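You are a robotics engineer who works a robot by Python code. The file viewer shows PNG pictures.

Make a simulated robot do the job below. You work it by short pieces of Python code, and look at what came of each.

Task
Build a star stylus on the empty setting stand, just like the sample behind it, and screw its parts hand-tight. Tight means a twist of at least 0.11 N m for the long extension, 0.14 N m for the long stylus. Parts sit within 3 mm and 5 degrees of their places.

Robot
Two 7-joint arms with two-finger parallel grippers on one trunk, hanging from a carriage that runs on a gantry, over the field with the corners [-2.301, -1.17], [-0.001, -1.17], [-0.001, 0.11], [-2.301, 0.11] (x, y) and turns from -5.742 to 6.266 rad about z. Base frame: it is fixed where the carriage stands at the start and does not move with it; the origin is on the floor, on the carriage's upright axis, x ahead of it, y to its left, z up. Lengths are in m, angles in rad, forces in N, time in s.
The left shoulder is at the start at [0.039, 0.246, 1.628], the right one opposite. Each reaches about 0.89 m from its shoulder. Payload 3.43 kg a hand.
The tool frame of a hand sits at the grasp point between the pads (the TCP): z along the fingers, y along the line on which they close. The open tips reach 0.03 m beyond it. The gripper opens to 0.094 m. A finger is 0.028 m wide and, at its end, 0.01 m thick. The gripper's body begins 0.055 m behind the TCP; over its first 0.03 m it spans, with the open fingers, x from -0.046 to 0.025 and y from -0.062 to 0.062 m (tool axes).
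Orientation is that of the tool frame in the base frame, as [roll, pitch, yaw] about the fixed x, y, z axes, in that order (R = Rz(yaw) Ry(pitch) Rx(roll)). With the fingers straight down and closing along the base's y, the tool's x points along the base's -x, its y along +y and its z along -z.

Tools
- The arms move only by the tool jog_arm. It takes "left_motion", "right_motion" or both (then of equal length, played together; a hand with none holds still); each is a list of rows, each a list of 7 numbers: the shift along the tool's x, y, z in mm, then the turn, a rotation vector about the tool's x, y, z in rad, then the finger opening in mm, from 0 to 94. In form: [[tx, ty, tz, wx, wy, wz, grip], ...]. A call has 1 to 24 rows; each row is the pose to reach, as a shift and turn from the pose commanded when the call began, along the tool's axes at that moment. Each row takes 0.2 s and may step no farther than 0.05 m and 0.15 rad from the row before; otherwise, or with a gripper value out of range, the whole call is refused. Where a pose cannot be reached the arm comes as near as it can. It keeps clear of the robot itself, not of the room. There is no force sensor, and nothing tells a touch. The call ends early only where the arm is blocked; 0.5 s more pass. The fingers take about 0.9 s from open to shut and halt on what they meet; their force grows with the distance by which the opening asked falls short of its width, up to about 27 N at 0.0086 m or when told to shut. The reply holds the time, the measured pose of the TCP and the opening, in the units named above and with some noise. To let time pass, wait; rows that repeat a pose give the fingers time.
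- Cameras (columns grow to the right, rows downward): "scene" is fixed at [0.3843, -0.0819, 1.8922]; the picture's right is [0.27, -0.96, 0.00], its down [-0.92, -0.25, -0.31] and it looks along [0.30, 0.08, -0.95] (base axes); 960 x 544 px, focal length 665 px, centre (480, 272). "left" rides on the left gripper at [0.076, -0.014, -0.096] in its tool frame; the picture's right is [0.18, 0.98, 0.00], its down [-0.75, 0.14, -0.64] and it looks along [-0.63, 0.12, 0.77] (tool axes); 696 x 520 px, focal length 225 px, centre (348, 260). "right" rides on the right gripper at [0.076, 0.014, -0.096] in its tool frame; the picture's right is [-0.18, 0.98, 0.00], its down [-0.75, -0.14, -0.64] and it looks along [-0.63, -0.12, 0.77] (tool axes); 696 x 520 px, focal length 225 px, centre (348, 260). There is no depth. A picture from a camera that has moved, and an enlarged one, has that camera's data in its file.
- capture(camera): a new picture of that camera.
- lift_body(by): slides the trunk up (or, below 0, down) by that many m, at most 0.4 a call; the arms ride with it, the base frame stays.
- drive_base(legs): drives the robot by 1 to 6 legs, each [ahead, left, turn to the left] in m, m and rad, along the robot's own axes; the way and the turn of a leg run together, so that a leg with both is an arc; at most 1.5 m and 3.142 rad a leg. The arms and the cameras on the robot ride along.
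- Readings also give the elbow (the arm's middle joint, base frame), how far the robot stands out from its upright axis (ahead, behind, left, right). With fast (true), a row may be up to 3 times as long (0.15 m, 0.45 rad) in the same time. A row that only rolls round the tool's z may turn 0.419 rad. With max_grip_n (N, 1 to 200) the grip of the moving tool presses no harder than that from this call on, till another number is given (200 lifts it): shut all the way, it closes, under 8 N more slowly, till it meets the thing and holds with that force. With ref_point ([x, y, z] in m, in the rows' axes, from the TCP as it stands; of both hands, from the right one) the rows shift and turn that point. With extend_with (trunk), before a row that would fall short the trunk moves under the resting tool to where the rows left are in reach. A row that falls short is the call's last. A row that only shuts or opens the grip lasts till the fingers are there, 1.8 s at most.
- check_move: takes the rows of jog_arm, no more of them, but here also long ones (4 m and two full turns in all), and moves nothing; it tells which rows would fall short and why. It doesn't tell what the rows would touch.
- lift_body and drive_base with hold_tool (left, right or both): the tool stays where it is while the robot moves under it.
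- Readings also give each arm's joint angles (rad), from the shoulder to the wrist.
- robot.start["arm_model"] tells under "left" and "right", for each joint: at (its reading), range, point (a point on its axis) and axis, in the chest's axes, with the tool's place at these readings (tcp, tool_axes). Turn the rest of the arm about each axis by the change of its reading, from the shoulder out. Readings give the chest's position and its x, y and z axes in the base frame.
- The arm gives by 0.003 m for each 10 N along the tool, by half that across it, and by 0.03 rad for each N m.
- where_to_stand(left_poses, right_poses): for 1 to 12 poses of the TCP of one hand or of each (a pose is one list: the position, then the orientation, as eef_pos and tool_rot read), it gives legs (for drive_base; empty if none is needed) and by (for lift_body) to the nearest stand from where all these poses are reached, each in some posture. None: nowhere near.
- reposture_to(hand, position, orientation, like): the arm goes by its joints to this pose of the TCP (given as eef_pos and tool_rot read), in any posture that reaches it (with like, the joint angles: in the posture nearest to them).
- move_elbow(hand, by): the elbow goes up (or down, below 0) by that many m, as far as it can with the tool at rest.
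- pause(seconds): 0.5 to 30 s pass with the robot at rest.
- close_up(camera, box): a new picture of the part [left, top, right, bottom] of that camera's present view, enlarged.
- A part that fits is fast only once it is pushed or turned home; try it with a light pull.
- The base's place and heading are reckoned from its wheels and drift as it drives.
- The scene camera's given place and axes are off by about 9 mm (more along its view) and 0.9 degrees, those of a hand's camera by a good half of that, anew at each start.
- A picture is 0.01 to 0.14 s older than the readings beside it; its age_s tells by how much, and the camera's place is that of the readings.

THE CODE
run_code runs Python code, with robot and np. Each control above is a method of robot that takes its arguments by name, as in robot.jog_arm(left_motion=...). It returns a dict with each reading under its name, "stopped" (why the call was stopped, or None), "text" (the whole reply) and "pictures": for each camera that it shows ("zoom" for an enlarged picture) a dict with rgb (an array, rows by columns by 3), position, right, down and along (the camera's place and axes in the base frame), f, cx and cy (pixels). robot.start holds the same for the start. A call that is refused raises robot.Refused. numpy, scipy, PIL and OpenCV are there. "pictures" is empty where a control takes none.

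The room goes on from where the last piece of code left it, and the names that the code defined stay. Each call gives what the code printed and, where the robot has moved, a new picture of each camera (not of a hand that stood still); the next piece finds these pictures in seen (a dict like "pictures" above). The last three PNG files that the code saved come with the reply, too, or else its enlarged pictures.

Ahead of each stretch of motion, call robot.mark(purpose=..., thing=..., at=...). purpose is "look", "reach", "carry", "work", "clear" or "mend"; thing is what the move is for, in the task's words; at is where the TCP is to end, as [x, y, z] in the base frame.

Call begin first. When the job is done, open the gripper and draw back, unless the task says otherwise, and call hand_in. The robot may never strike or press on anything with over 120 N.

Request:
begin()

```text
The code runs in /workdir/runs/start0.
clock: 0.0
left_eef_pos: [0.6145, 0.1861, 1.2031]
left_tool_rot: [3.141, -0.002, 3.141]
left_grip_width: 0.094
left_joint angles: [0.593, -0.058, -0.098, 1.138, 0.044, -1.735, 0.07]
left_elbow: [0.2544, 0.2249, 1.3629]
right_eef_pos: [0.5741, -0.3141, 1.2026]
right_tool_rot: [3.14, 0.001, 3.141]
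right_grip_width: 0.0941
right_joint angles: [0.531, 0.134, -0.162, 1.234, 0.855, -1.834, -0.763]
right_elbow: [0.235, -0.2867, 1.352]
trunk travel left (down, up): [-0.781, 0.0]
robot x, y, heading: [-0.0014, 0.0026, -0.002]
stands out: [0.66, 0.094, 0.307, 0.376]
chest position: [-0.0007, 0.0002, 1.6279]
chest axes: [[1.0, 0.0, 0.0], [0.0, 1.0, 0.0], [0.0, 0.0, 1.0]]
at 0 s; pictures: scene, right, left
```

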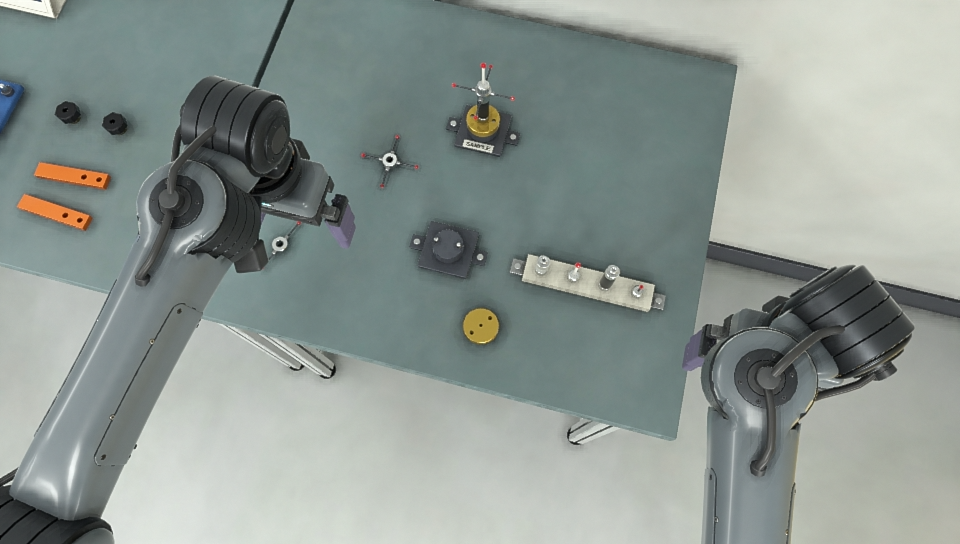

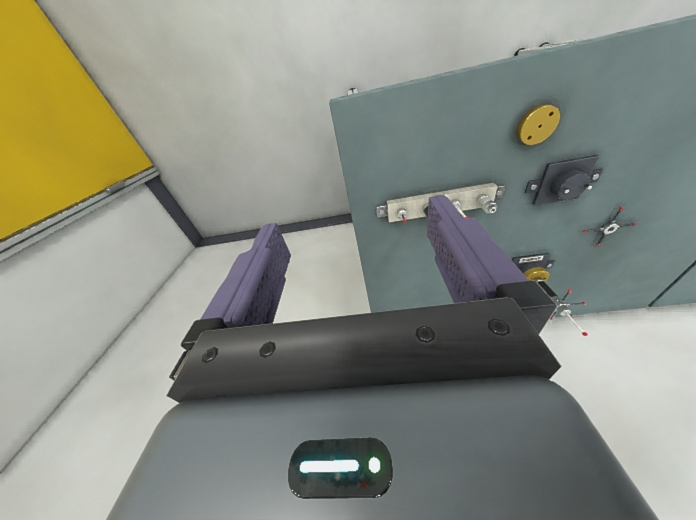

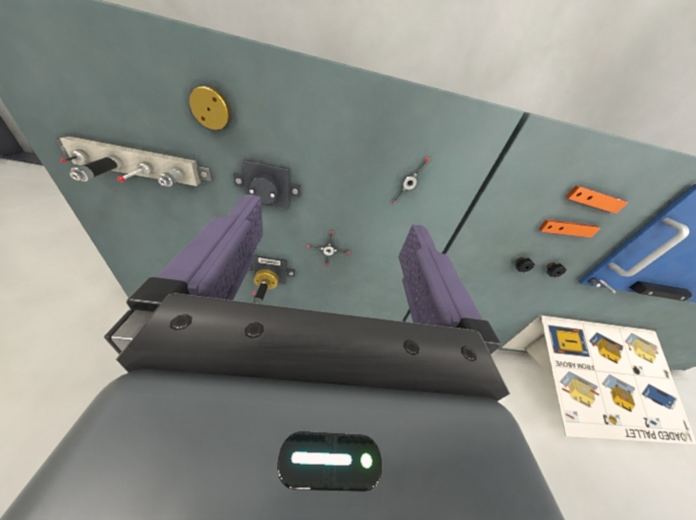

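```python
from PIL import Image
import json
print(robot.start.keys())
print(robot.start['arm_model'])
for k,p in robot.start['pictures'].items():
    print(k,{a:b for a,b in p.items() if a!='rgb'})
r=robot.close_up(camera='scene',box=[420,50,560,170]); Image.fromarray(r['pictures']['zoom']['rgb']).save('a.png')
print(r['text'])
r=robot.close_up(camera='scene',box=[500,230,680,330]); Image.fromarray(r['pictures']['zoom']['rgb']).save('b.png')
r=robot.close_up(camera='scene',box=[390,210,530,350]); Image.fromarray(r['pictures']['zoom']['rgb']).save('c.png')
```

```text
dict_keys(['stopped', 'text', 'clock', 'left_eef_pos', 'left_tool_rot', 'left_grip_width', 'left_joint angles', 'left_elbow', 'right_eef_pos', 'right_tool_rot', 'right_grip_width', 'right_joint angles', 'right_elbow', 'trunk travel left (down, up)', 'robot x, y, heading', 'stands out', 'chest position', 'chest axes', 'pictures', 'arm_model'])
{'left': {'at': [0.59428, -0.05742, -0.09739, 1.13848, 0.04311, -1.73538, 0.07051], 'range': [[-1.15192, 2.96706], [-0.40143, 2.56563], [-2.56563, 2.56563], [0.03491, 2.51327], [-1.46608, 1.46608], [-2.00713, 2.00713], [-3.00197, 3.00197]], 'point': [[0.04, 0.1732, 0.0], [0.04, 0.2462, 0.0], [0.0968, 0.2403, -0.0841], [0.2551, 0.2237, -0.2627], [0.5376, 0.1916, -0.2472], [0.6145, 0.1861, -0.2344], [0.6145, 0.1861, -0.2894]], 'axis': [[0.0, -1.0, 0.0], [0.8286, 0.0, 0.5599], [-0.559, 0.0575, 0.8272], [-0.1126, -0.9936, -0.007], [-0.1634, 0.0115, 0.9865], [-0.0703, -0.9975, 0.0], [0.0, 0.0, 1.0]], 'slides': [False, False, False, False, False, False, False], 'tcp': [0.6145, 0.1861, -0.4244], 'tool_axes': [[-1.0, -0.0001, 0.0], [-0.0001, 1.0, 0.0], [0.0, 0.0, -1.0]]}, 'right': {'at': [0.53058, 0.13456, -0.16266, 1.23377, 0.85504, -1.83399, -0.76341], 'range': [[-1.15192, 2.96706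], [-0.40143, 2.56563], [-2.56563, 2.56563], [0.03491, 2.51327], [-1.46608, 1.46608], [-2.00713, 2.00713], [-3.00197, 3.00197]], 'point': [[0.04, -0.1732, 0.0], [0.04, -0.2462, 0.0], [0.091, -0.2598, -0.0869], [0.2368, -0.2866, -0.2745], [0.5199, -0.2619, -0.2564], [0.5745, -0.3141, -0.236], [0.5745, -0.3141, -0.291]], 'axis': [[0.0, -1.0, 0.0], [-0.8626, 0.0, -0.506], [0.5014, -0.1342, -0.8548], [0.0727, -0.9779, 0.1962], [0.1882, -0.1797, -0.9656], [-0.6914, -0.7225, -0.0003], [0.0003, 0.0001, -1.0]], 'slides': [False, False, False, False, False, False, False], 'tcp': [0.5745, -0.3141, -0.426], 'tool_axes': [[-1.0, 0.0, -0.0003], [0.0, 1.0, 0.0001], [0.0003, 0.0001, -1.0]]}}
scene {'position': array([ 0.3843, -0.0819,  1.8922]), 'right': array([ 0.2654, -0.9641,  0.    ]), 'down': array([-0.9162, -0.2522, -0.3115]), 'along': array([ 0.3003,  0.0827, -0.9503]), 'f': 665.4, 'cx': 480.0, 'cy': 272.0, 'age_s': 0.118}
right {'position': array([ 0.497 , -0.299 ,  1.2987]), 'right': array([1.831e-01, 9.831e-01, 5.000e-04]), 'down': array([ 0.7525, -0.1404,  0.6434]), 'along': array([ 0.6325, -0.1175, -0.7656]), 'f': 224.9, 'cx': 348.0, 'cy': 260.0, 'age_s': 0.025}
left {'position': array([0.5375, 0.1699, 1.2993]), 'right': array([-0.184 ,  0.9829, -0.0012]), 'down': array([0.7531, 0.1418, 0.6424]), 'along': array([ 0.6316,  0.1173, -0.7663]), 'f': 224.9, 'cx': 348.0, 'cy': 260.0, 'age_s': 0.025}
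4.53 times; it has an f, cx and cy of its own
at 0 s; pictures: a.png, b.png, c.png
```

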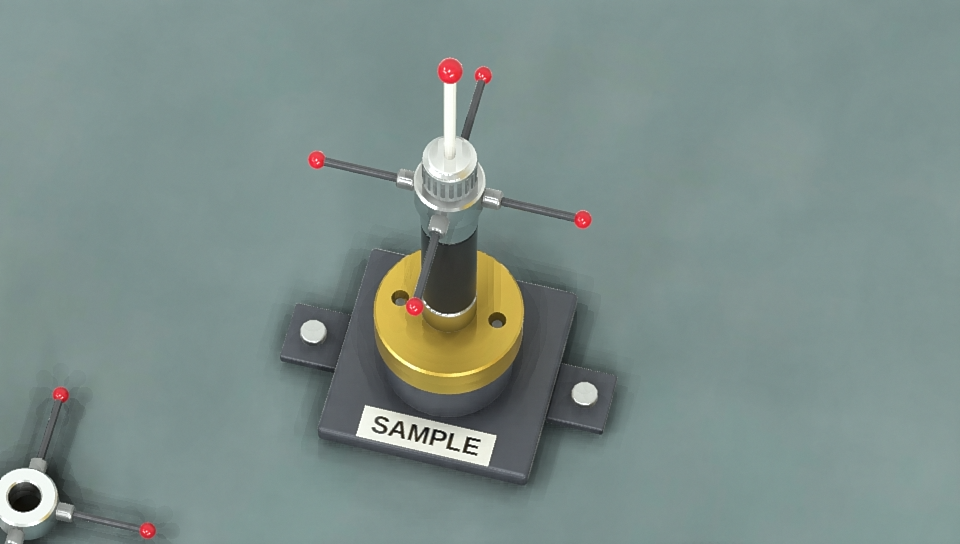

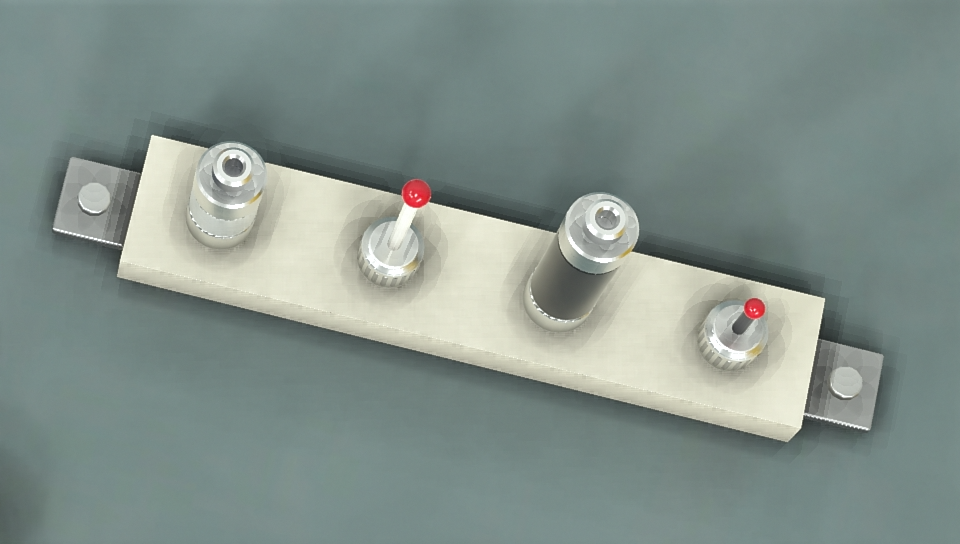

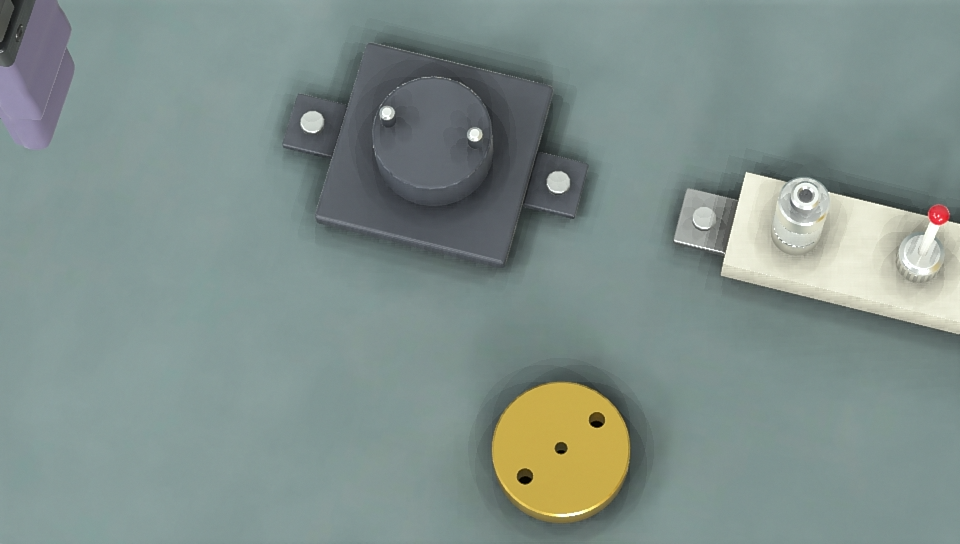

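```python
def zoom(cam,box,name=None):
    r=robot.close_up(camera=cam,box=box); p=r['pictures']['zoom']
    if name: Image.fromarray(p['rgb']).save(name)
    return p
z1=zoom('scene',[340,115,440,205],'a.png')
z2=zoom('right',[490,230,610,350],'b.png')
z3=zoom('left',[200,140,380,320],'c.png')
for z in (z1,z2,z3): print({a:b for a,b in z.items() if a!='rgb'}, z['rgb'].shape)
```

```text
{'position': array([ 0.3843, -0.0819,  1.8922]), 'right': array([ 0.2654, -0.9641,  0.    ]), 'down': array([-0.9162, -0.2522, -0.3115]), 'along': array([ 0.3003,  0.0827, -0.9503]), 'f': 4021.8, 'cx': 1024.0, 'cy': 949.0, 'age_s': 0.118} (544, 960, 3)
{'position': array([ 0.497 , -0.299 ,  1.2987]), 'right': array([1.831e-01, 9.831e-01, 5.000e-04]), 'down': array([ 0.7525, -0.1404,  0.6434]), 'along': array([ 0.6325, -0.1175, -0.7656]), 'f': 974.4, 'cx': -527.3, 'cy': 130.0, 'age_s': 0.025} (520, 696, 3)
{'position': array([0.5375, 0.1699, 1.2993]), 'right': array([-0.184 ,  0.9829, -0.0012]), 'down': array([0.7531, 0.1418, 0.6424]), 'along': array([ 0.6316,  0.1173, -0.7663]), 'f': 649.6, 'cx': 515.6, 'cy': 346.7, 'age_s': 0.025} (520, 696, 3)
at 0 s; pictures: a.png, b.png, c.png
```

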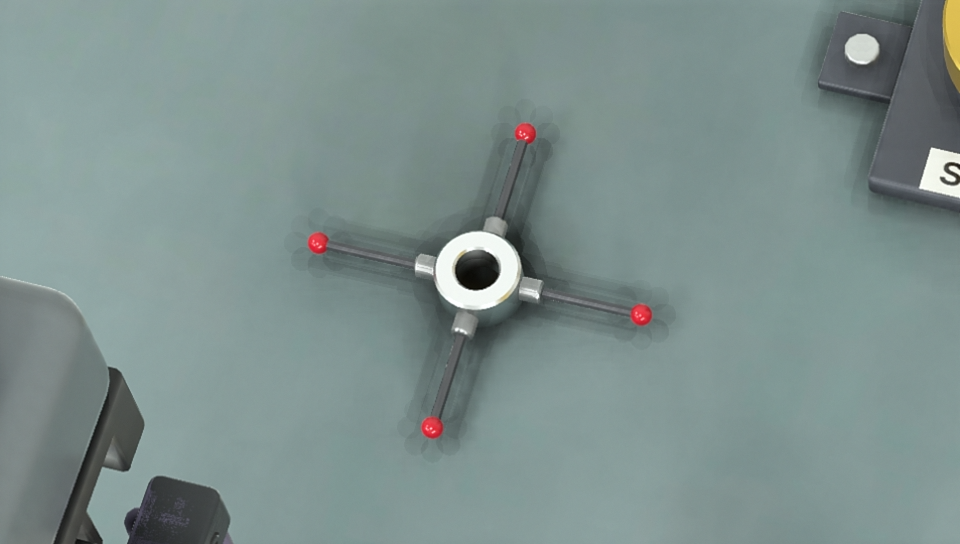

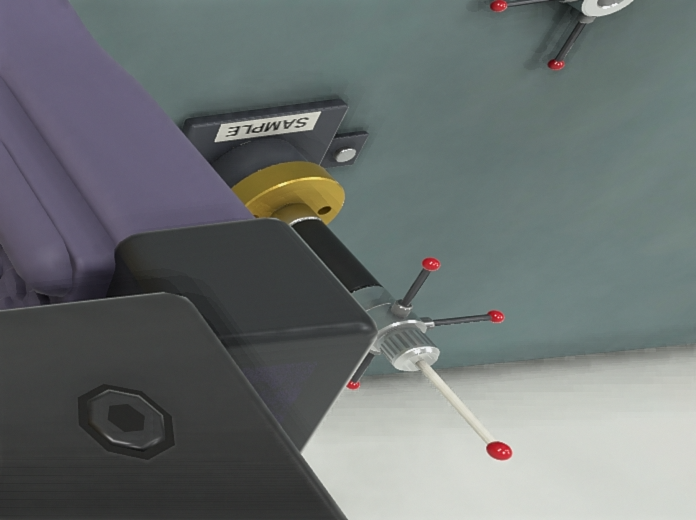

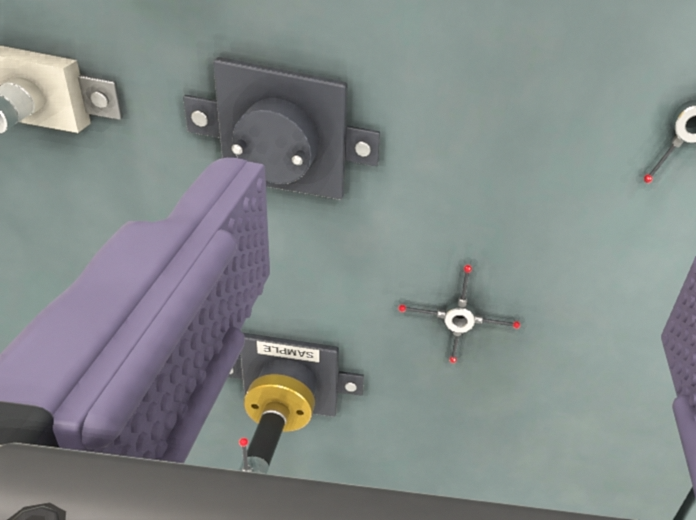

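```python
z1=zoom('left',[50,110,220,230],'a.png')
z2=zoom('right',[370,160,510,250],'b.png')
z3=zoom('right',[500,90,660,260],'c.png')
for z in (z1,z2,z3): print({a:b for a,b in z.items() if a in('f','cx','cy')}, z['rgb'].shape)
```

```text
{'f': 920.6, 'cx': 1220.0, 'cy': 628.5} (520, 696, 3)
{'f': 1117.9, 'cx': -109.4, 'cy': 533.4} (520, 696, 3)
{'f': 687.8, 'cx': -361.6, 'cy': 520.0} (520, 696, 3)
at 0 s; pictures: a.png, b.png, c.png
```

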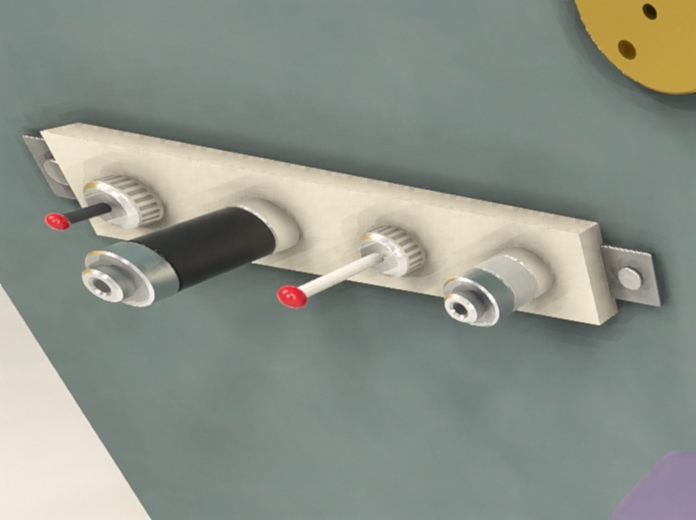

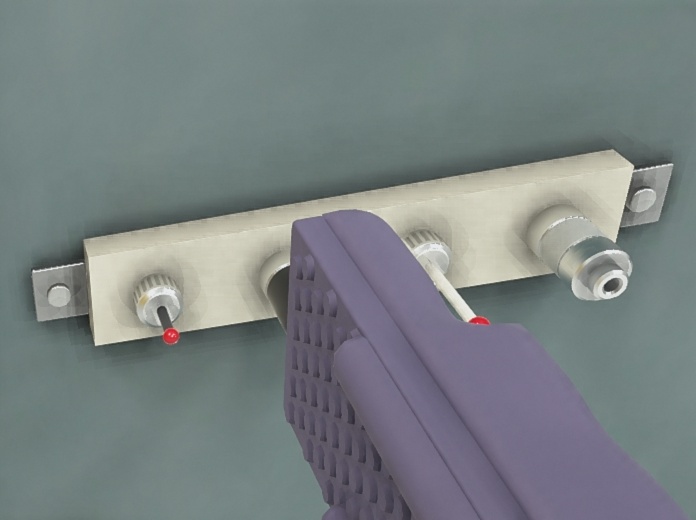

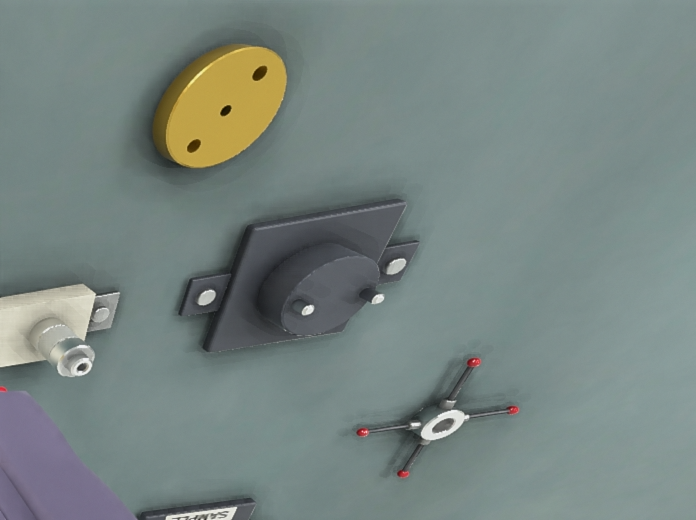

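```python
import cv2, pickle
from scipy.spatial.transform import Rotation as Rot
from scipy import ndimage as ndi
from scipy.optimize import least_squares
np.set_printoptions(precision=4,suppress=True,linewidth=160)
BASE={'scene':(665.4,480,272,960,544),'left':(224.9,348,260,696,520),'right':(224.9,348,260,696,520)}
def zoomat(cam,u,v,k=6):
    f,cx,cy,W,H=BASE[cam]
    w,h=W/k,H/k
    l=min(max(u-w/2,0),W-w); t=min(max(v-h/2,0),H-h)
    return robot.close_up(camera=cam,box=[int(round(l)),int(round(t)),int(round(l))+int(w),int(round(t))+int(h)])['pictures']['zoom']
def z2o(z,cam,x,y):
    f,cx,cy,W,H=BASE[cam]
    return (x-z['cx'])/z['f']*f+cx,(y-z['cy'])/z['f']*f+cy
def o2z(z,cam,u,v):
    f,cx,cy,W,H=BASE[cam]
    return (u-cx)/f*z['f']+z['cx'],(v-cy)/f*z['f']+z['cy']
def refine(cam,u,v,kind,rad=4,z=None):
    if z is None: z=zoomat(cam,u,v)
    x,y=o2z(z,cam,u,v); k=z['f']/BASE[cam][0]
    im=z['rgb'].astype(float); R=int(rad*k*1.6)
    x0,y0=max(int(x)-R,0),max(int(y)-R,0)
    sub=im[y0:int(y)+R,x0:int(x)+R]
    g=sub.mean(2)
    if kind=='red': s=sub[...,0]-0.5*(sub[...,1]+sub[...,2]); m=s>0.4*np.percentile(s,99.5)
    elif kind=='bright':
        s=g; c=g[int(y)-y0-2:int(y)-y0+3,int(x)-x0-2:int(x)-x0+3].mean(); m=s>(c+np.percentile(g,30))/2
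    elif kind=='dark':
        s=g; m=s<(np.percentile(g,2)+np.percentile(g,70))/2
    m=ndi.binary_fill_holes(ndi.binary_closing(m,iterations=2)); m=ndi.binary_opening(m,iterations=1)
    lab,n=ndi.label(m)
    best=None
    for i in range(1,n+1):
        yy,xx=np.nonzero(lab==i)
        if len(xx)<15: continue
        d=np.hypot(xx.mean()+x0-x,yy.mean()+y0-y)
        if best is None or d<best[0]: best=(d,i,xx,yy)
    d,i,xx,yy=best
    # convex hull centroid
    hull=cv2.convexHull(np.c_[xx,yy].astype(np.int32)); M=cv2.moments(hull)
    cxh,cyh=M['m10']/M['m00'],M['m01']/M['m00']
    vis=np.ascontiguousarray(sub.astype(np.uint8)); cv2.polylines(vis,[hull],True,(0,255,0),1)
    vis=cv2.resize(vis,(96,96))
    uu,vv=z2o(z,cam,cxh+x0+0.5,cyh+y0+0.5)
    return uu,vv,np.sqrt(len(xx)/np.pi)*2/k,vis
def sheet(tiles,name,n=10):
    rows=[]
    for i in range(0,len(tiles),n):
        t=tiles[i:i+n]; t=t+[np.zeros_like(tiles[0])]*(n-len(t)); rows.append(np.hstack(t))
    Image.fromarray(np.vstack(rows)).save(name)
F={'scene':{
 'starF':(397.5,137,'red'),'starL':(363,155,'red'),'starR':(416.5,167,'red'),'starN':(382,186,'red'),
 'smTop':(483.5,65.5,'red'),'smF':(490.7,66.5,'red'),'smL':(454,85,'red'),'smR':(512.7,98.3,'red'),'smN':(475.6,117.6,'red'),
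 'smBoltL':(453.2,123.2,'bright'),'smBoltR':(513.1,137,'bright'),
 'stBoltL':(416.8,241.4,'bright'),'stBoltR':(480.2,256.8,'bright'),
 'pinL':(436,239.3,'bright'),'pinR':(458.7,244.6,'bright'),
 'dA':(490,318.2,'dark'),'dC':(480.8,325.3,'dark'),'dB':(471.5,332.7,'dark'),
 'rkBoltL':(517.6,266.2,'bright'),'rkBoltR':(658.6,300.8,'bright'),
 'longBall':(578,265.3,'red'),'shortBall':(641.4,286.8,'red'),'twoA':(300,223,'red')},
 'left':{
 'starN':(331.7,233,'red'),'starR':(309,246.7,'red'),'starL':(349,252.5,'red'),'starF':(326.7,264.3,'red'),
 'smN':(254,293,'red'),'smBoltL':(291,274,'bright'),
 'stBoltL':(295.3,191.3,'bright'),'stBoltR':(238.7,181,'bright'),'pinL':(272.7,195.3,'bright'),'pinR':(251.6,191.6,'bright'),
 'dA':(203,118.5,'dark'),'dC':(208.7,109.3,'dark'),'dB':(214,99.5,'dark'),
 'rkBoltL':(203.7,174.5,'bright'),'longBall':(121.3,178.8,'red'),'shortBall':(64,160.5,'red'),'twoA':(394,201.7,'red')},
 'right':{
 'starN':(621.2,208.3,'red'),'starR':(584.7,231.3,'red'),'starL':(634.2,224,'red'),'starF':(598,245,'red'),
 'smTop':(585,334,'red'),'smN':(569.3,291,'red'),'smL':(584.3,303,'red'),'smBoltL':(549.6,265.8,'bright'),
 'stBoltL':(596,177,'bright'),'stBoltR':(533.7,187.3,'bright'),'pinL':(589.7,187.5,'bright'),'pinR':(566.6,191.4,'bright'),
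 'dA':(529.7,137.7,'dark'),'dC':(540,126,'dark'),'dB':(551,114,'dark'),
 'rkBoltL':(499.5,193,'bright'),'rkBoltR':(382,212,'bright'),'shortBall':(404.4,220.4,'red')}}
OBS={};tiles=[]
for cam in F:
    OBS[cam]={}
    for n,(u,v,k) in F[cam].items():
        try:
            uu,vv,d,vis=refine(cam,u,v,k,rad=4)
            OBS[cam][n]=(uu,vv); cv2.putText(vis,cam[0]+n,(1,10),0,0.35,(255,255,0),1); tiles.append(vis)
            print(cam,n,round(uu,2),round(vv,2),round(d,2))
        except Exception as e: print(cam,n,'fail',e)
sheet(tiles,'a.png')
```

```text
scene starF 397.56 136.99 3.35
scene starL 363.17 155.21 3.42
scene starR 416.66 167.08 3.54
scene starN 382.06 185.76 3.56
scene smTop 483.41 65.7 5.57
scene smF 490.74 66.59 3.55
scene smL 453.98 85.26 3.77
scene smR 512.7 98.48 3.89
scene smN 473.19 117.5 9.93
scene smBoltL 453.18 123.1 5.32
scene smBoltR 513.12 136.82 5.37
scene stBoltL 416.81 241.4 5.82
scene stBoltR 480.17 256.91 5.88
scene pinL 436.07 239.09 3.76
scene pinR 458.66 244.71 3.63
scene dA 490.08 318.13 4.11
scene dC 480.86 325.35 3.3
scene dB 471.58 332.63 4.14
scene rkBoltL 517.72 266.08 5.8
scene rkBoltR 658.7 300.6 5.93
scene longBall 578.07 265.34 5.38
scene shortBall 641.51 286.89 3.99
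scene twoA 298.89 223.1 3.27
left starN 331.5 233.01 2.71
left starR 308.78 246.7 2.53
left starL 348.44 252.55 2.5
left starF 326.36 264.61 2.24
left smN 253.86 293.02 3.1
left smBoltL 290.99 274.05 3.29
left stBoltL 295.14 191.65 4.97
left stBoltR 238.51 181.09 5.19
left pinL 272.49 195.53 3.2
left pinR 251.58 191.85 3.36
left dA 203.14 118.62 4.4
left dC 208.7 109.31 3.54
left dB 214.52 99.56 4.73
left rkBoltL 203.75 174.62 5.28
left longBall 121.33 178.98 6.1
left shortBall 63.96 160.62 4.78
left twoA 393.88 201.89 2.94
right starN 621.34 208.43 3.56
right starR 584.91 231.33 3.15
right starL 634.06 224.05 3.09
right starF 598.15 244.97 2.85
right smTop 585.05 334.09 4.97
right smN 569.27 290.96 3.51
right smL 584.31 303.04 3.09
right smBoltL 549.64 265.85 3.42
right stBoltL 595.87 177.09 5.28
right stBoltR 533.9 187.3 5.06
right pinL 590.01 187.74 3.61
right pinR 566.97 191.42 3.47
right dA 529.64 137.7 4.19
right dC 540.13 126.15 3.43
right dB 551.23 113.94 4.59
right rkBoltL 500.84 192.12 7.98
right rkBoltR 381.0 211.58 9.6
right shortBall 404.45 220.27 3.24
at 0 s; pictures: a.png
```

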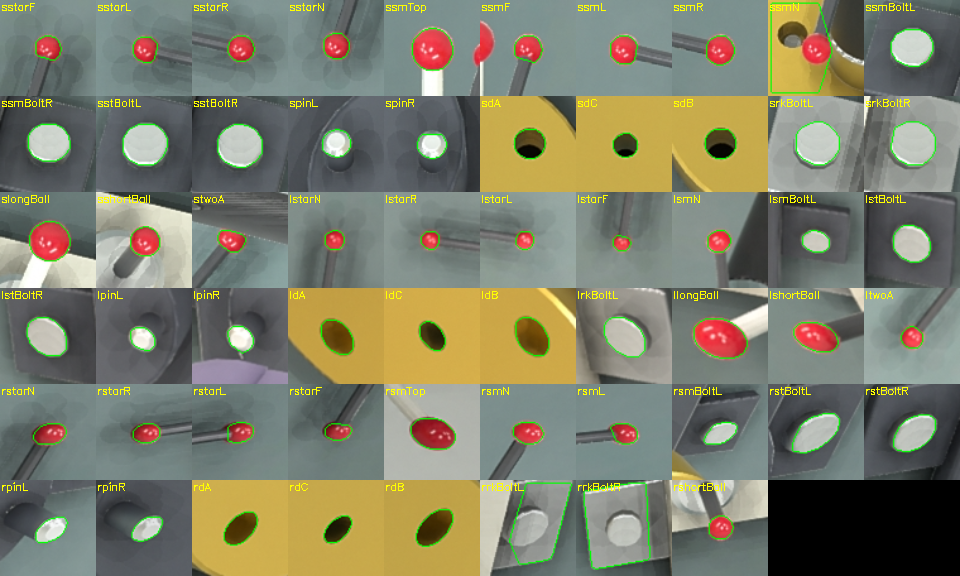

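```python
OBS['scene']['smN']=(475.55,117.6)
OBS['right']['rkBoltL']=(499.37,192.83); OBS['right']['rkBoltR']=(381.88,212.24)
OBS['scene'].pop('twoA',None)
P0={c:robot.start['pictures'][c] for c in BASE}
def camR(p):
    M=np.c_[p['right'],p['down'],p['along']]; U,S,Vt=np.linalg.svd(M); return U@Vt
def proj(Rc,pc,cam,X):
    f,cx,cy,W,H=BASE[cam]; q=(np.atleast_2d(X)-pc)@Rc
    return np.c_[q[:,0]/q[:,2]*f+cx,q[:,1]/q[:,2]*f+cy]
def ray(Rc,cam,u,v):
    f,cx,cy,W,H=BASE[cam]; d=Rc@np.array([(u-cx)/f,(v-cy)/f,1]); return d/np.linalg.norm(d)
def tri(rays):
    A=np.zeros((3,3));b=np.zeros(3)
    for p,d in rays:
        M=np.eye(3)-np.outer(d,d);A+=M;b+=M@p
    return np.linalg.solve(A,b)
names=sorted({n for c in OBS for n in OBS[c] if sum(n in OBS[k] for k in OBS)>=2})
X0=np.array([tri([(P0[c]['position'],ray(camR(P0[c]),c,*OBS[c][n])) for c in OBS if n in OBS[c]]) for n in names])
cams=['scene','left','right']
def unpack(x):
    C={}
    for i,c in enumerate(cams):
        C[c]=(camR(P0[c])@Rot.from_rotvec(x[6*i:6*i+3]).as_matrix(),P0[c]['position']+x[6*i+3:6*i+6])
    return C,x[18:].reshape(-1,3)
def res(x):
    C,X=unpack(x);r=[]
    for c in cams:
        for j,n in enumerate(names):
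            if n in OBS[c]: r+=list((proj(*C[c],c,X[j])[0]-OBS[c][n])/0.15)
    for i,c in enumerate(cams):
        s=1 if c=='scene' else 0.55
        r+=list(x[6*i:6*i+3]/(0.009*s))+list(x[6*i+3:6*i+6]/(0.006*s))
    Z=dict(zip(names,X[:,2]))
    for g in (['starF','starL','starR','starN'],['stBoltL','stBoltR','smBoltL'],['dA','dB','dC'],['pinL','pinR'],['rkBoltL','rkBoltR']):
        for a in g[1:]: r.append((Z[a]-Z[g[0]])/0.0003)
    return np.array(r)
s=least_squares(res,np.r_[np.zeros(18),X0.ravel()],x_scale=0.001)
C0,X=unpack(s.x); PT=dict(zip(names,X))
print(s.x[:18].reshape(3,6), np.sqrt(np.mean(s.fun**2)))
for n in names: print(n,PT[n],X0[names.index(n)], [np.round(proj(*C0[c],c,PT[n])[0]-OBS[c][n],2) for c in cams if n in OBS[c]])
cov=np.linalg.inv(s.jac.T@s.jac); print(np.sqrt(np.diag(cov))[18:24])
```

```text
[[-0.0041  0.0042  0.0167  0.0079  0.0002 -0.0129]
 [ 0.0048  0.006  -0.0067 -0.0013  0.0053  0.0031]
 [-0.0035 -0.006   0.0007 -0.0011 -0.0054  0.0008]] 0.4490158342675101
dA [ 0.6324 -0.0346  0.8953] [ 0.6291 -0.0323  0.9057] [array([ 0.02, -0.02]), array([ 0., -0.]), array([ 0.  , -0.02])]
dB [ 0.6036 -0.013   0.8953] [ 0.6008 -0.0112  0.9054] [array([-0.  , -0.02]), array([-0.  , -0.01]), array([-0.  , -0.01])]
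dC [ 0.618  -0.0238  0.8953] [ 0.615  -0.0217  0.9055] [array([ 0.01, -0.01]), array([ 0.  , -0.01]), array([-0., -0.])]
longBall [ 0.726  -0.1427  0.9574] [ 0.7218 -0.1379  0.9678] [array([-0.  ,  0.01]), array([0.  , 0.01])]
pinL [0.7266 0.0752 0.9212] [0.7205 0.0759 0.9328] [array([-0.02, -0.  ]), array([-0.02,  0.06]), array([-0.02, -0.06])]
pinR [0.7265 0.0392 0.9212] [0.7207 0.0406 0.9325] [array([ 0.  , -0.12]), array([-0.03, -0.07]), array([ 0.  , -0.06])]
rkBoltL [ 0.7263 -0.0557  0.8879] [ 0.7211 -0.0527  0.8994] [array([-0.05,  0.06]), array([ 0.02, -0.03]), array([-0.03,  0.11])]
rkBoltR [ 0.7258 -0.2796  0.8879] [ 0.7261 -0.2738  0.8917] [array([0.02, 0.04]), array([0.05, 0.04])]
shortBall [ 0.7259 -0.2426  0.9313] [ 0.7221 -0.2371  0.9399] [array([-0.02, -0.03]), array([-0.01, -0.  ]), array([-0.03, -0.03])]
smBoltL [0.9467 0.1088 0.8881] [0.936  0.1094 0.9014] [array([-0.01, -0.01]), array([ 0.02, -0.03]), array([-0.03,  0.01])]
smL [0.9462 0.1027 1.0023] [0.9504 0.1163 0.9987] [array([-0.02,  0.02]), array([-0.02,  0.04])]
smN [0.9003 0.0568 1.0021] [0.8917 0.0586 1.0111] [array([0.04, 0.03]), array([0.04, 0.04]), array([ 0.01, -0.01])]
smTop [0.946  0.0566 1.0682] [0.9513 0.0695 1.0651] [array([ 0., -0.]), array([ 0., -0.])]
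stBoltL [0.7267 0.1092 0.8881] [0.7204 0.1091 0.9008] [array([0.01, 0.03]), array([-0.01,  0.04]), array([0.02, 0.  ])]
stBoltR [0.7265 0.0052 0.8881] [0.7208 0.0071 0.9   ] [array([0.  , 0.02]), array([-0.01,  0.03]), array([ 0.01, -0.01])]
starF [0.8983 0.1922 0.8879] [0.8881 0.191  0.9014] [array([-0.  , -0.02]), array([ 0.01, -0.04]), array([-0.01,  0.  ])]
starL [0.8514 0.2378 0.888 ] [0.842  0.2356 0.9013] [array([-0.02,  0.  ]), array([ 0.03, -0.03]), array([-0.03,  0.02])]
starN [0.806  0.1911 0.8879] [0.7976 0.1896 0.9011] [array([0.03, 0.01]), array([-0.02,  0.02]), array([0.04, 0.01])]
starR [0.8525 0.1457 0.8879] [0.8433 0.1452 0.9013] [array([0.02, 0.01]), array([0.01, 0.  ]), array([0.01, 0.01])]
[0.0027 0.0025 0.0043 0.0026 0.0025 0.0043]
at 0 s; pictures: none, as the robot has not moved
```

```python
def zc(cam,u,v,k=6,C=None):
    z=zoomat(cam,u,v,k); z['cam']=cam; z['R'],z['p']=(C or C0)[cam]; return z
def zproj(z,X):
    q=(np.atleast_2d(X)-z['p'])@z['R']; return np.c_[q[:,0]/q[:,2]*z['f']+z['cx'],q[:,1]/q[:,2]*z['f']+z['cy']]
def zray(z,x,y):
    d=z['R']@np.array([(x-z['cx'])/z['f'],(y-z['cy'])/z['f'],1]); return z['p'],d/np.linalg.norm(d)
def onz(z,x,y,h):
    p,d=zray(z,x,y); return p+d*(h-p[2])/d[2]
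def zX(cam,X,k=6,C=None):
    u,v=proj(*(C or C0)[cam],cam,np.array(X))[0]; return zc(cam,u,v,k,C)
def circ(c,r,h,n=72):
    a=np.linspace(0,2*np.pi,n); return np.c_[c[0]+r*np.cos(a),c[1]+r*np.sin(a),np.full(n,h)]
def show(z,name,curves=(),up=1,crop=None,pts=()):
    im=z['rgb'].copy(); o=np.zeros(2)
    if crop is not None:
        X,w,h=crop; x,y=zproj(z,X)[0]; x0=int(max(x-w/2,0)); y0=int(max(y-h/2,0)); im=im[y0:y0+h,x0:x0+w]; o=np.array([x0,y0])
    im=np.ascontiguousarray(cv2.resize(im,None,fx=up,fy=up,interpolation=cv2.INTER_CUBIC))
    cols=[(255,0,255),(0,255,0),(0,200,255),(255,128,0),(255,255,0),(255,0,0),(0,0,255)]
    for i,cu in enumerate(curves):
        q=(zproj(z,cu)-o)*up-0.5
        for a in q: cv2.circle(im,(int(a[0]*16),int(a[1]*16)),12,cols[i%7],-1,cv2.LINE_AA,4)
    for a in pts:
        q=(zproj(z,a)[0]-o)*up-0.5; cv2.drawMarker(im,(int(round(q[0])),int(round(q[1]))),(0,255,0),cv2.MARKER_CROSS,14,1)
    if name: Image.fromarray(im).save(name)
    return im,o
zs=zX('scene',[0.726,-0.17,0.93]); zl=zX('left',[0.726,-0.17,0.93]); zr=zX('right',[0.726,-0.12,0.93])
show(zs,'a.png',up=1.5); show(zl,'b.png',up=2); show(zr,'c.png',up=2)
```

```text
at 0 s; pictures: a.png, b.png, c.png
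```

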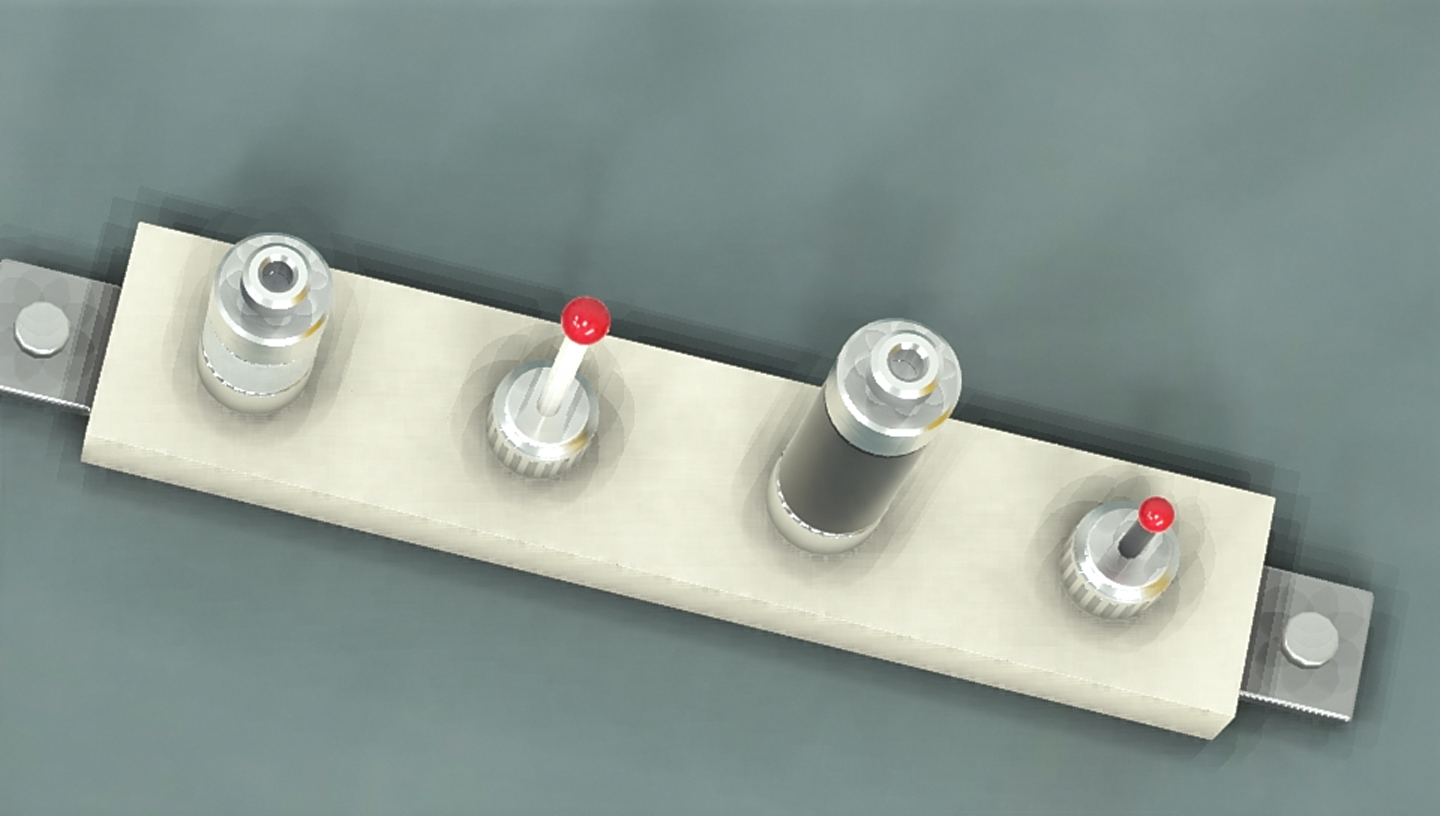

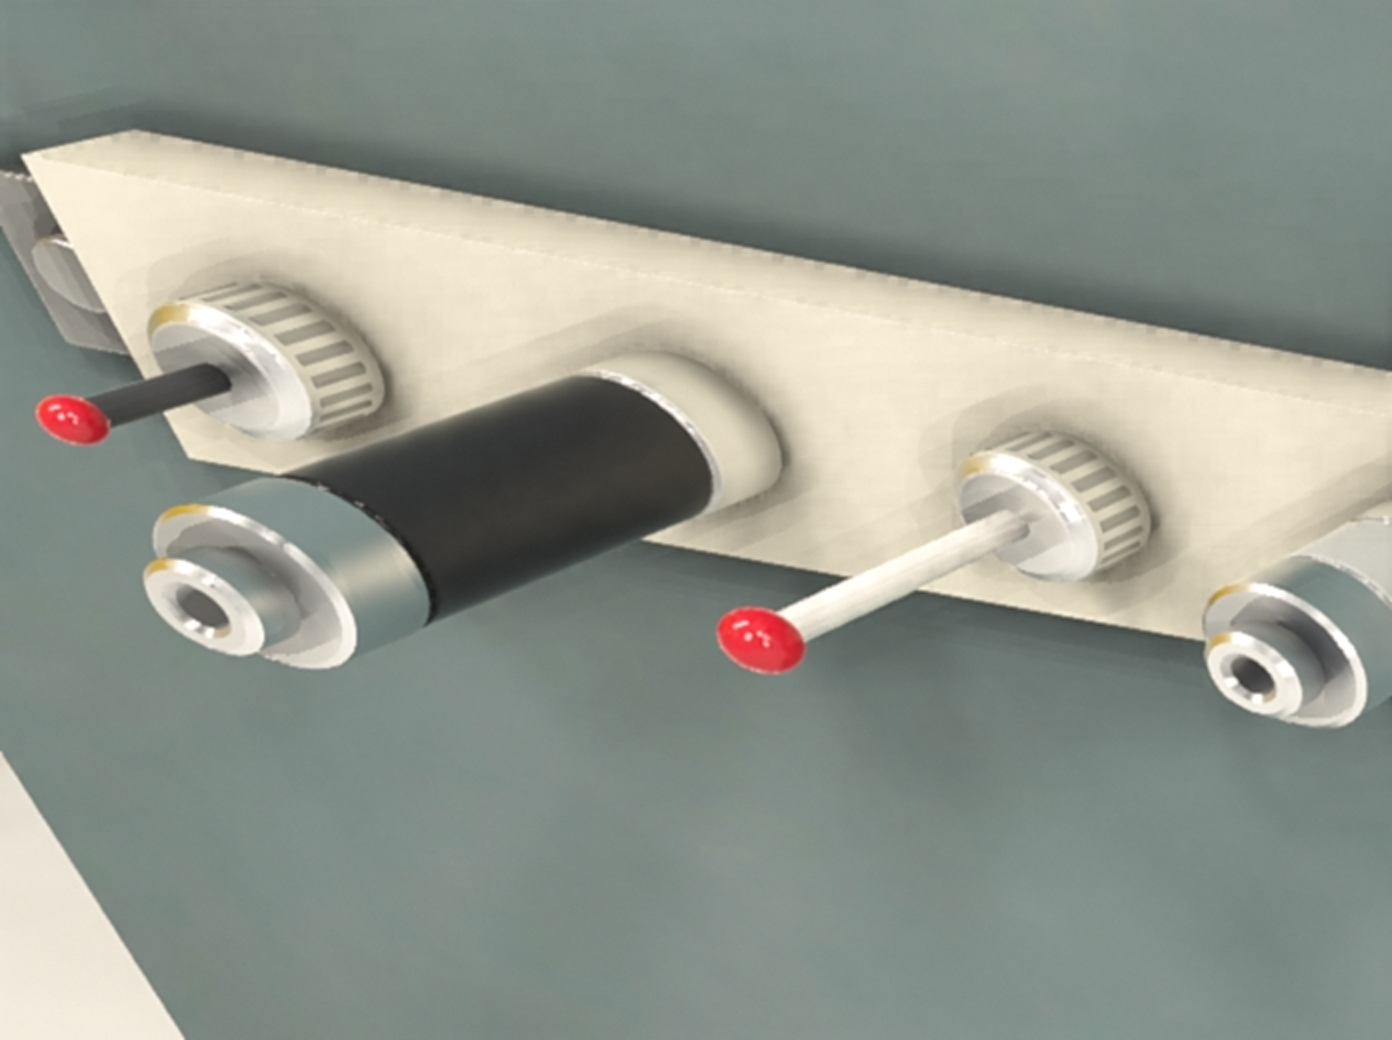

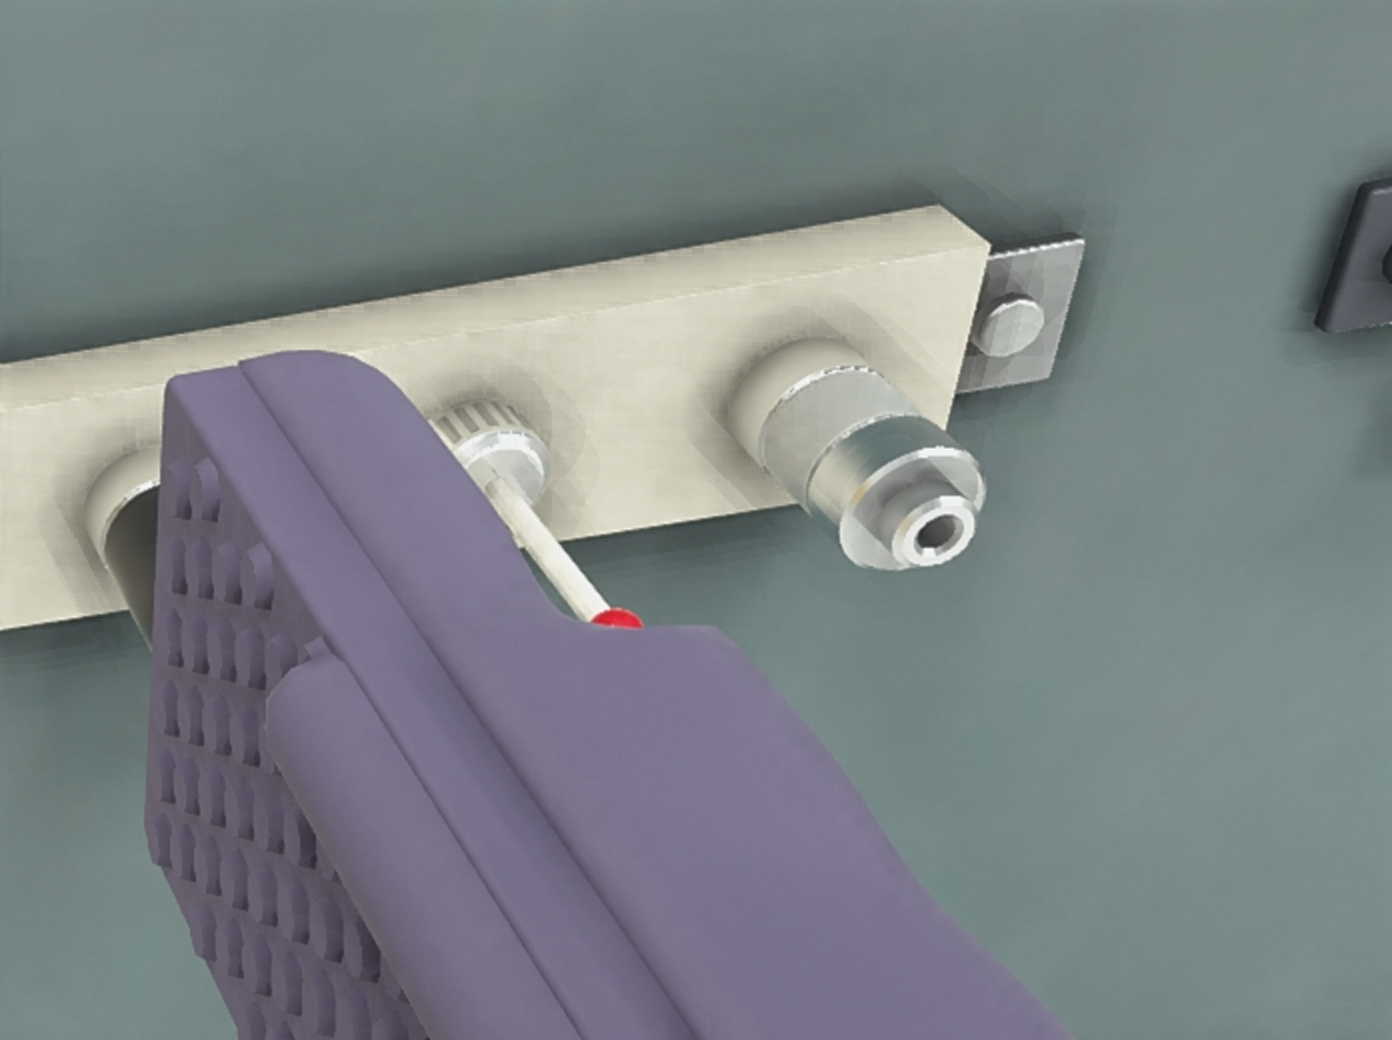

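```python
def T(*a): return tri([zray(z,x/up,y/up) for z,x,y,up in a])
print('longext top',T((zs,907,361,1.5),(zl,201,607,2)))
print('shortext top',T((zs,277,273,1.5),(zl,1250,675,2),(zr,936,531,2)))
print('rack top corner near R',T((zs,1237,716,1.5),(zl,22,155,2)))
print('rack bot corner near R',T((zs,1213,740,1.5),(zl,135,130,2)))
print('rack top corner near L',T((zs,86,434,1.5),(zr,990,245,2)))
print('rack bot corner near L',T((zs,81,461,1.5),(zr,938,205,2)))
print('stylus root',T((zs,548,409,1.5),(zl,1018,522,2)))
def fitcirc(obs,c,h0,r0,fixc=True):
    def f(x):
        cc=c if fixc else x[2:4]
        return [np.hypot(*(onz(z,a/up,b/up,x[0])[:2]-cc))-x[1] for z,up,pts in obs for a,b in pts]
    s=least_squares(f,[h0,r0]+([] if fixc else list(c)),x_scale=1e-3); return s.x,np.abs(s.fun).max()
cE=np.array([0.7259,-0.1927]); cS=np.array([0.726,-0.1427])
print('ext shoulder',fitcirc([(zl,2,[(153,535),(190,504),(355,635),(318,668),(290,545)]),(zs,1.5,[(900,319),(961,380),(836,378)])],cE,0.96,0.01))
print('ext spigot',fitcirc([(zl,2,[(143,580),(170,557),(265,635),(240,655)]),(zs,1.5,[(908,330),(941,365),(872,362)])],cE,0.96,0.005))
print('ext collar low',fitcirc([(zl,2,[(295,476),(430,605),(385,527)]),(zs,1.5,[(885,456),(826,400)])],cE,0.95,0.01))
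print('ext base',fitcirc([(zl,2,[(650,352),(781,455),(740,390)]),(zs,1.5,[(825,553),(768,495)])],cE,0.90,0.01))
print('sty top',fitcirc([(zl,2,[(957,478),(985,451),(1098,548),(1065,580),(1060,485)]),(zs,1.5,[(546,362),(599,410),(493,410)])],cS,0.91,0.009))
print('sty base',fitcirc([(zl,2,[(1045,431),(1152,520),(1115,460)]),(zs,1.5,[(540,478),(488,430)])],cS,0.90,0.009))
zs2=zX('scene',[0.67,0.02,0.9],k=5); zl2=zX('left',[0.67,0.02,0.9],k=5); zr2=zX('right',[0.68,0.02,0.9],k=5)
show(zs2,'a.png',up=1.5); show(zl2,'b.png',up=2); show(zr2,'c.png',up=2)
```

```text
longext top [ 0.726  -0.1925  0.9737]
shortext top [ 0.7261 -0.0927  0.9438]
rack top corner near R [ 0.7063 -0.268   0.8965]
rack bot corner near R [ 0.7062 -0.2677  0.8808]
rack top corner near L [ 0.7065 -0.0677  0.8973]
rack bot corner near L [ 0.7066 -0.0677  0.8812]
stylus root [ 0.7261 -0.1428  0.9105]
ext shoulder (array([0.9665, 0.0099]), np.float64(0.00025712527176113484))
ext spigot (array([0.9731, 0.0058]), np.float64(0.00040864893621779096))
ext collar low (array([0.9555, 0.0099]), np.float64(0.0003077092739328432))
ext base (array([0.8971, 0.0093]), np.float64(0.00037030642154791023))
sty top (array([0.909 , 0.0088]), np.float64(0.0003856031500385441))
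sty base (array([0.8971, 0.0083]), np.float64(0.000434983481581587))
at 0 s; pictures: a.png, b.png, c.png
```

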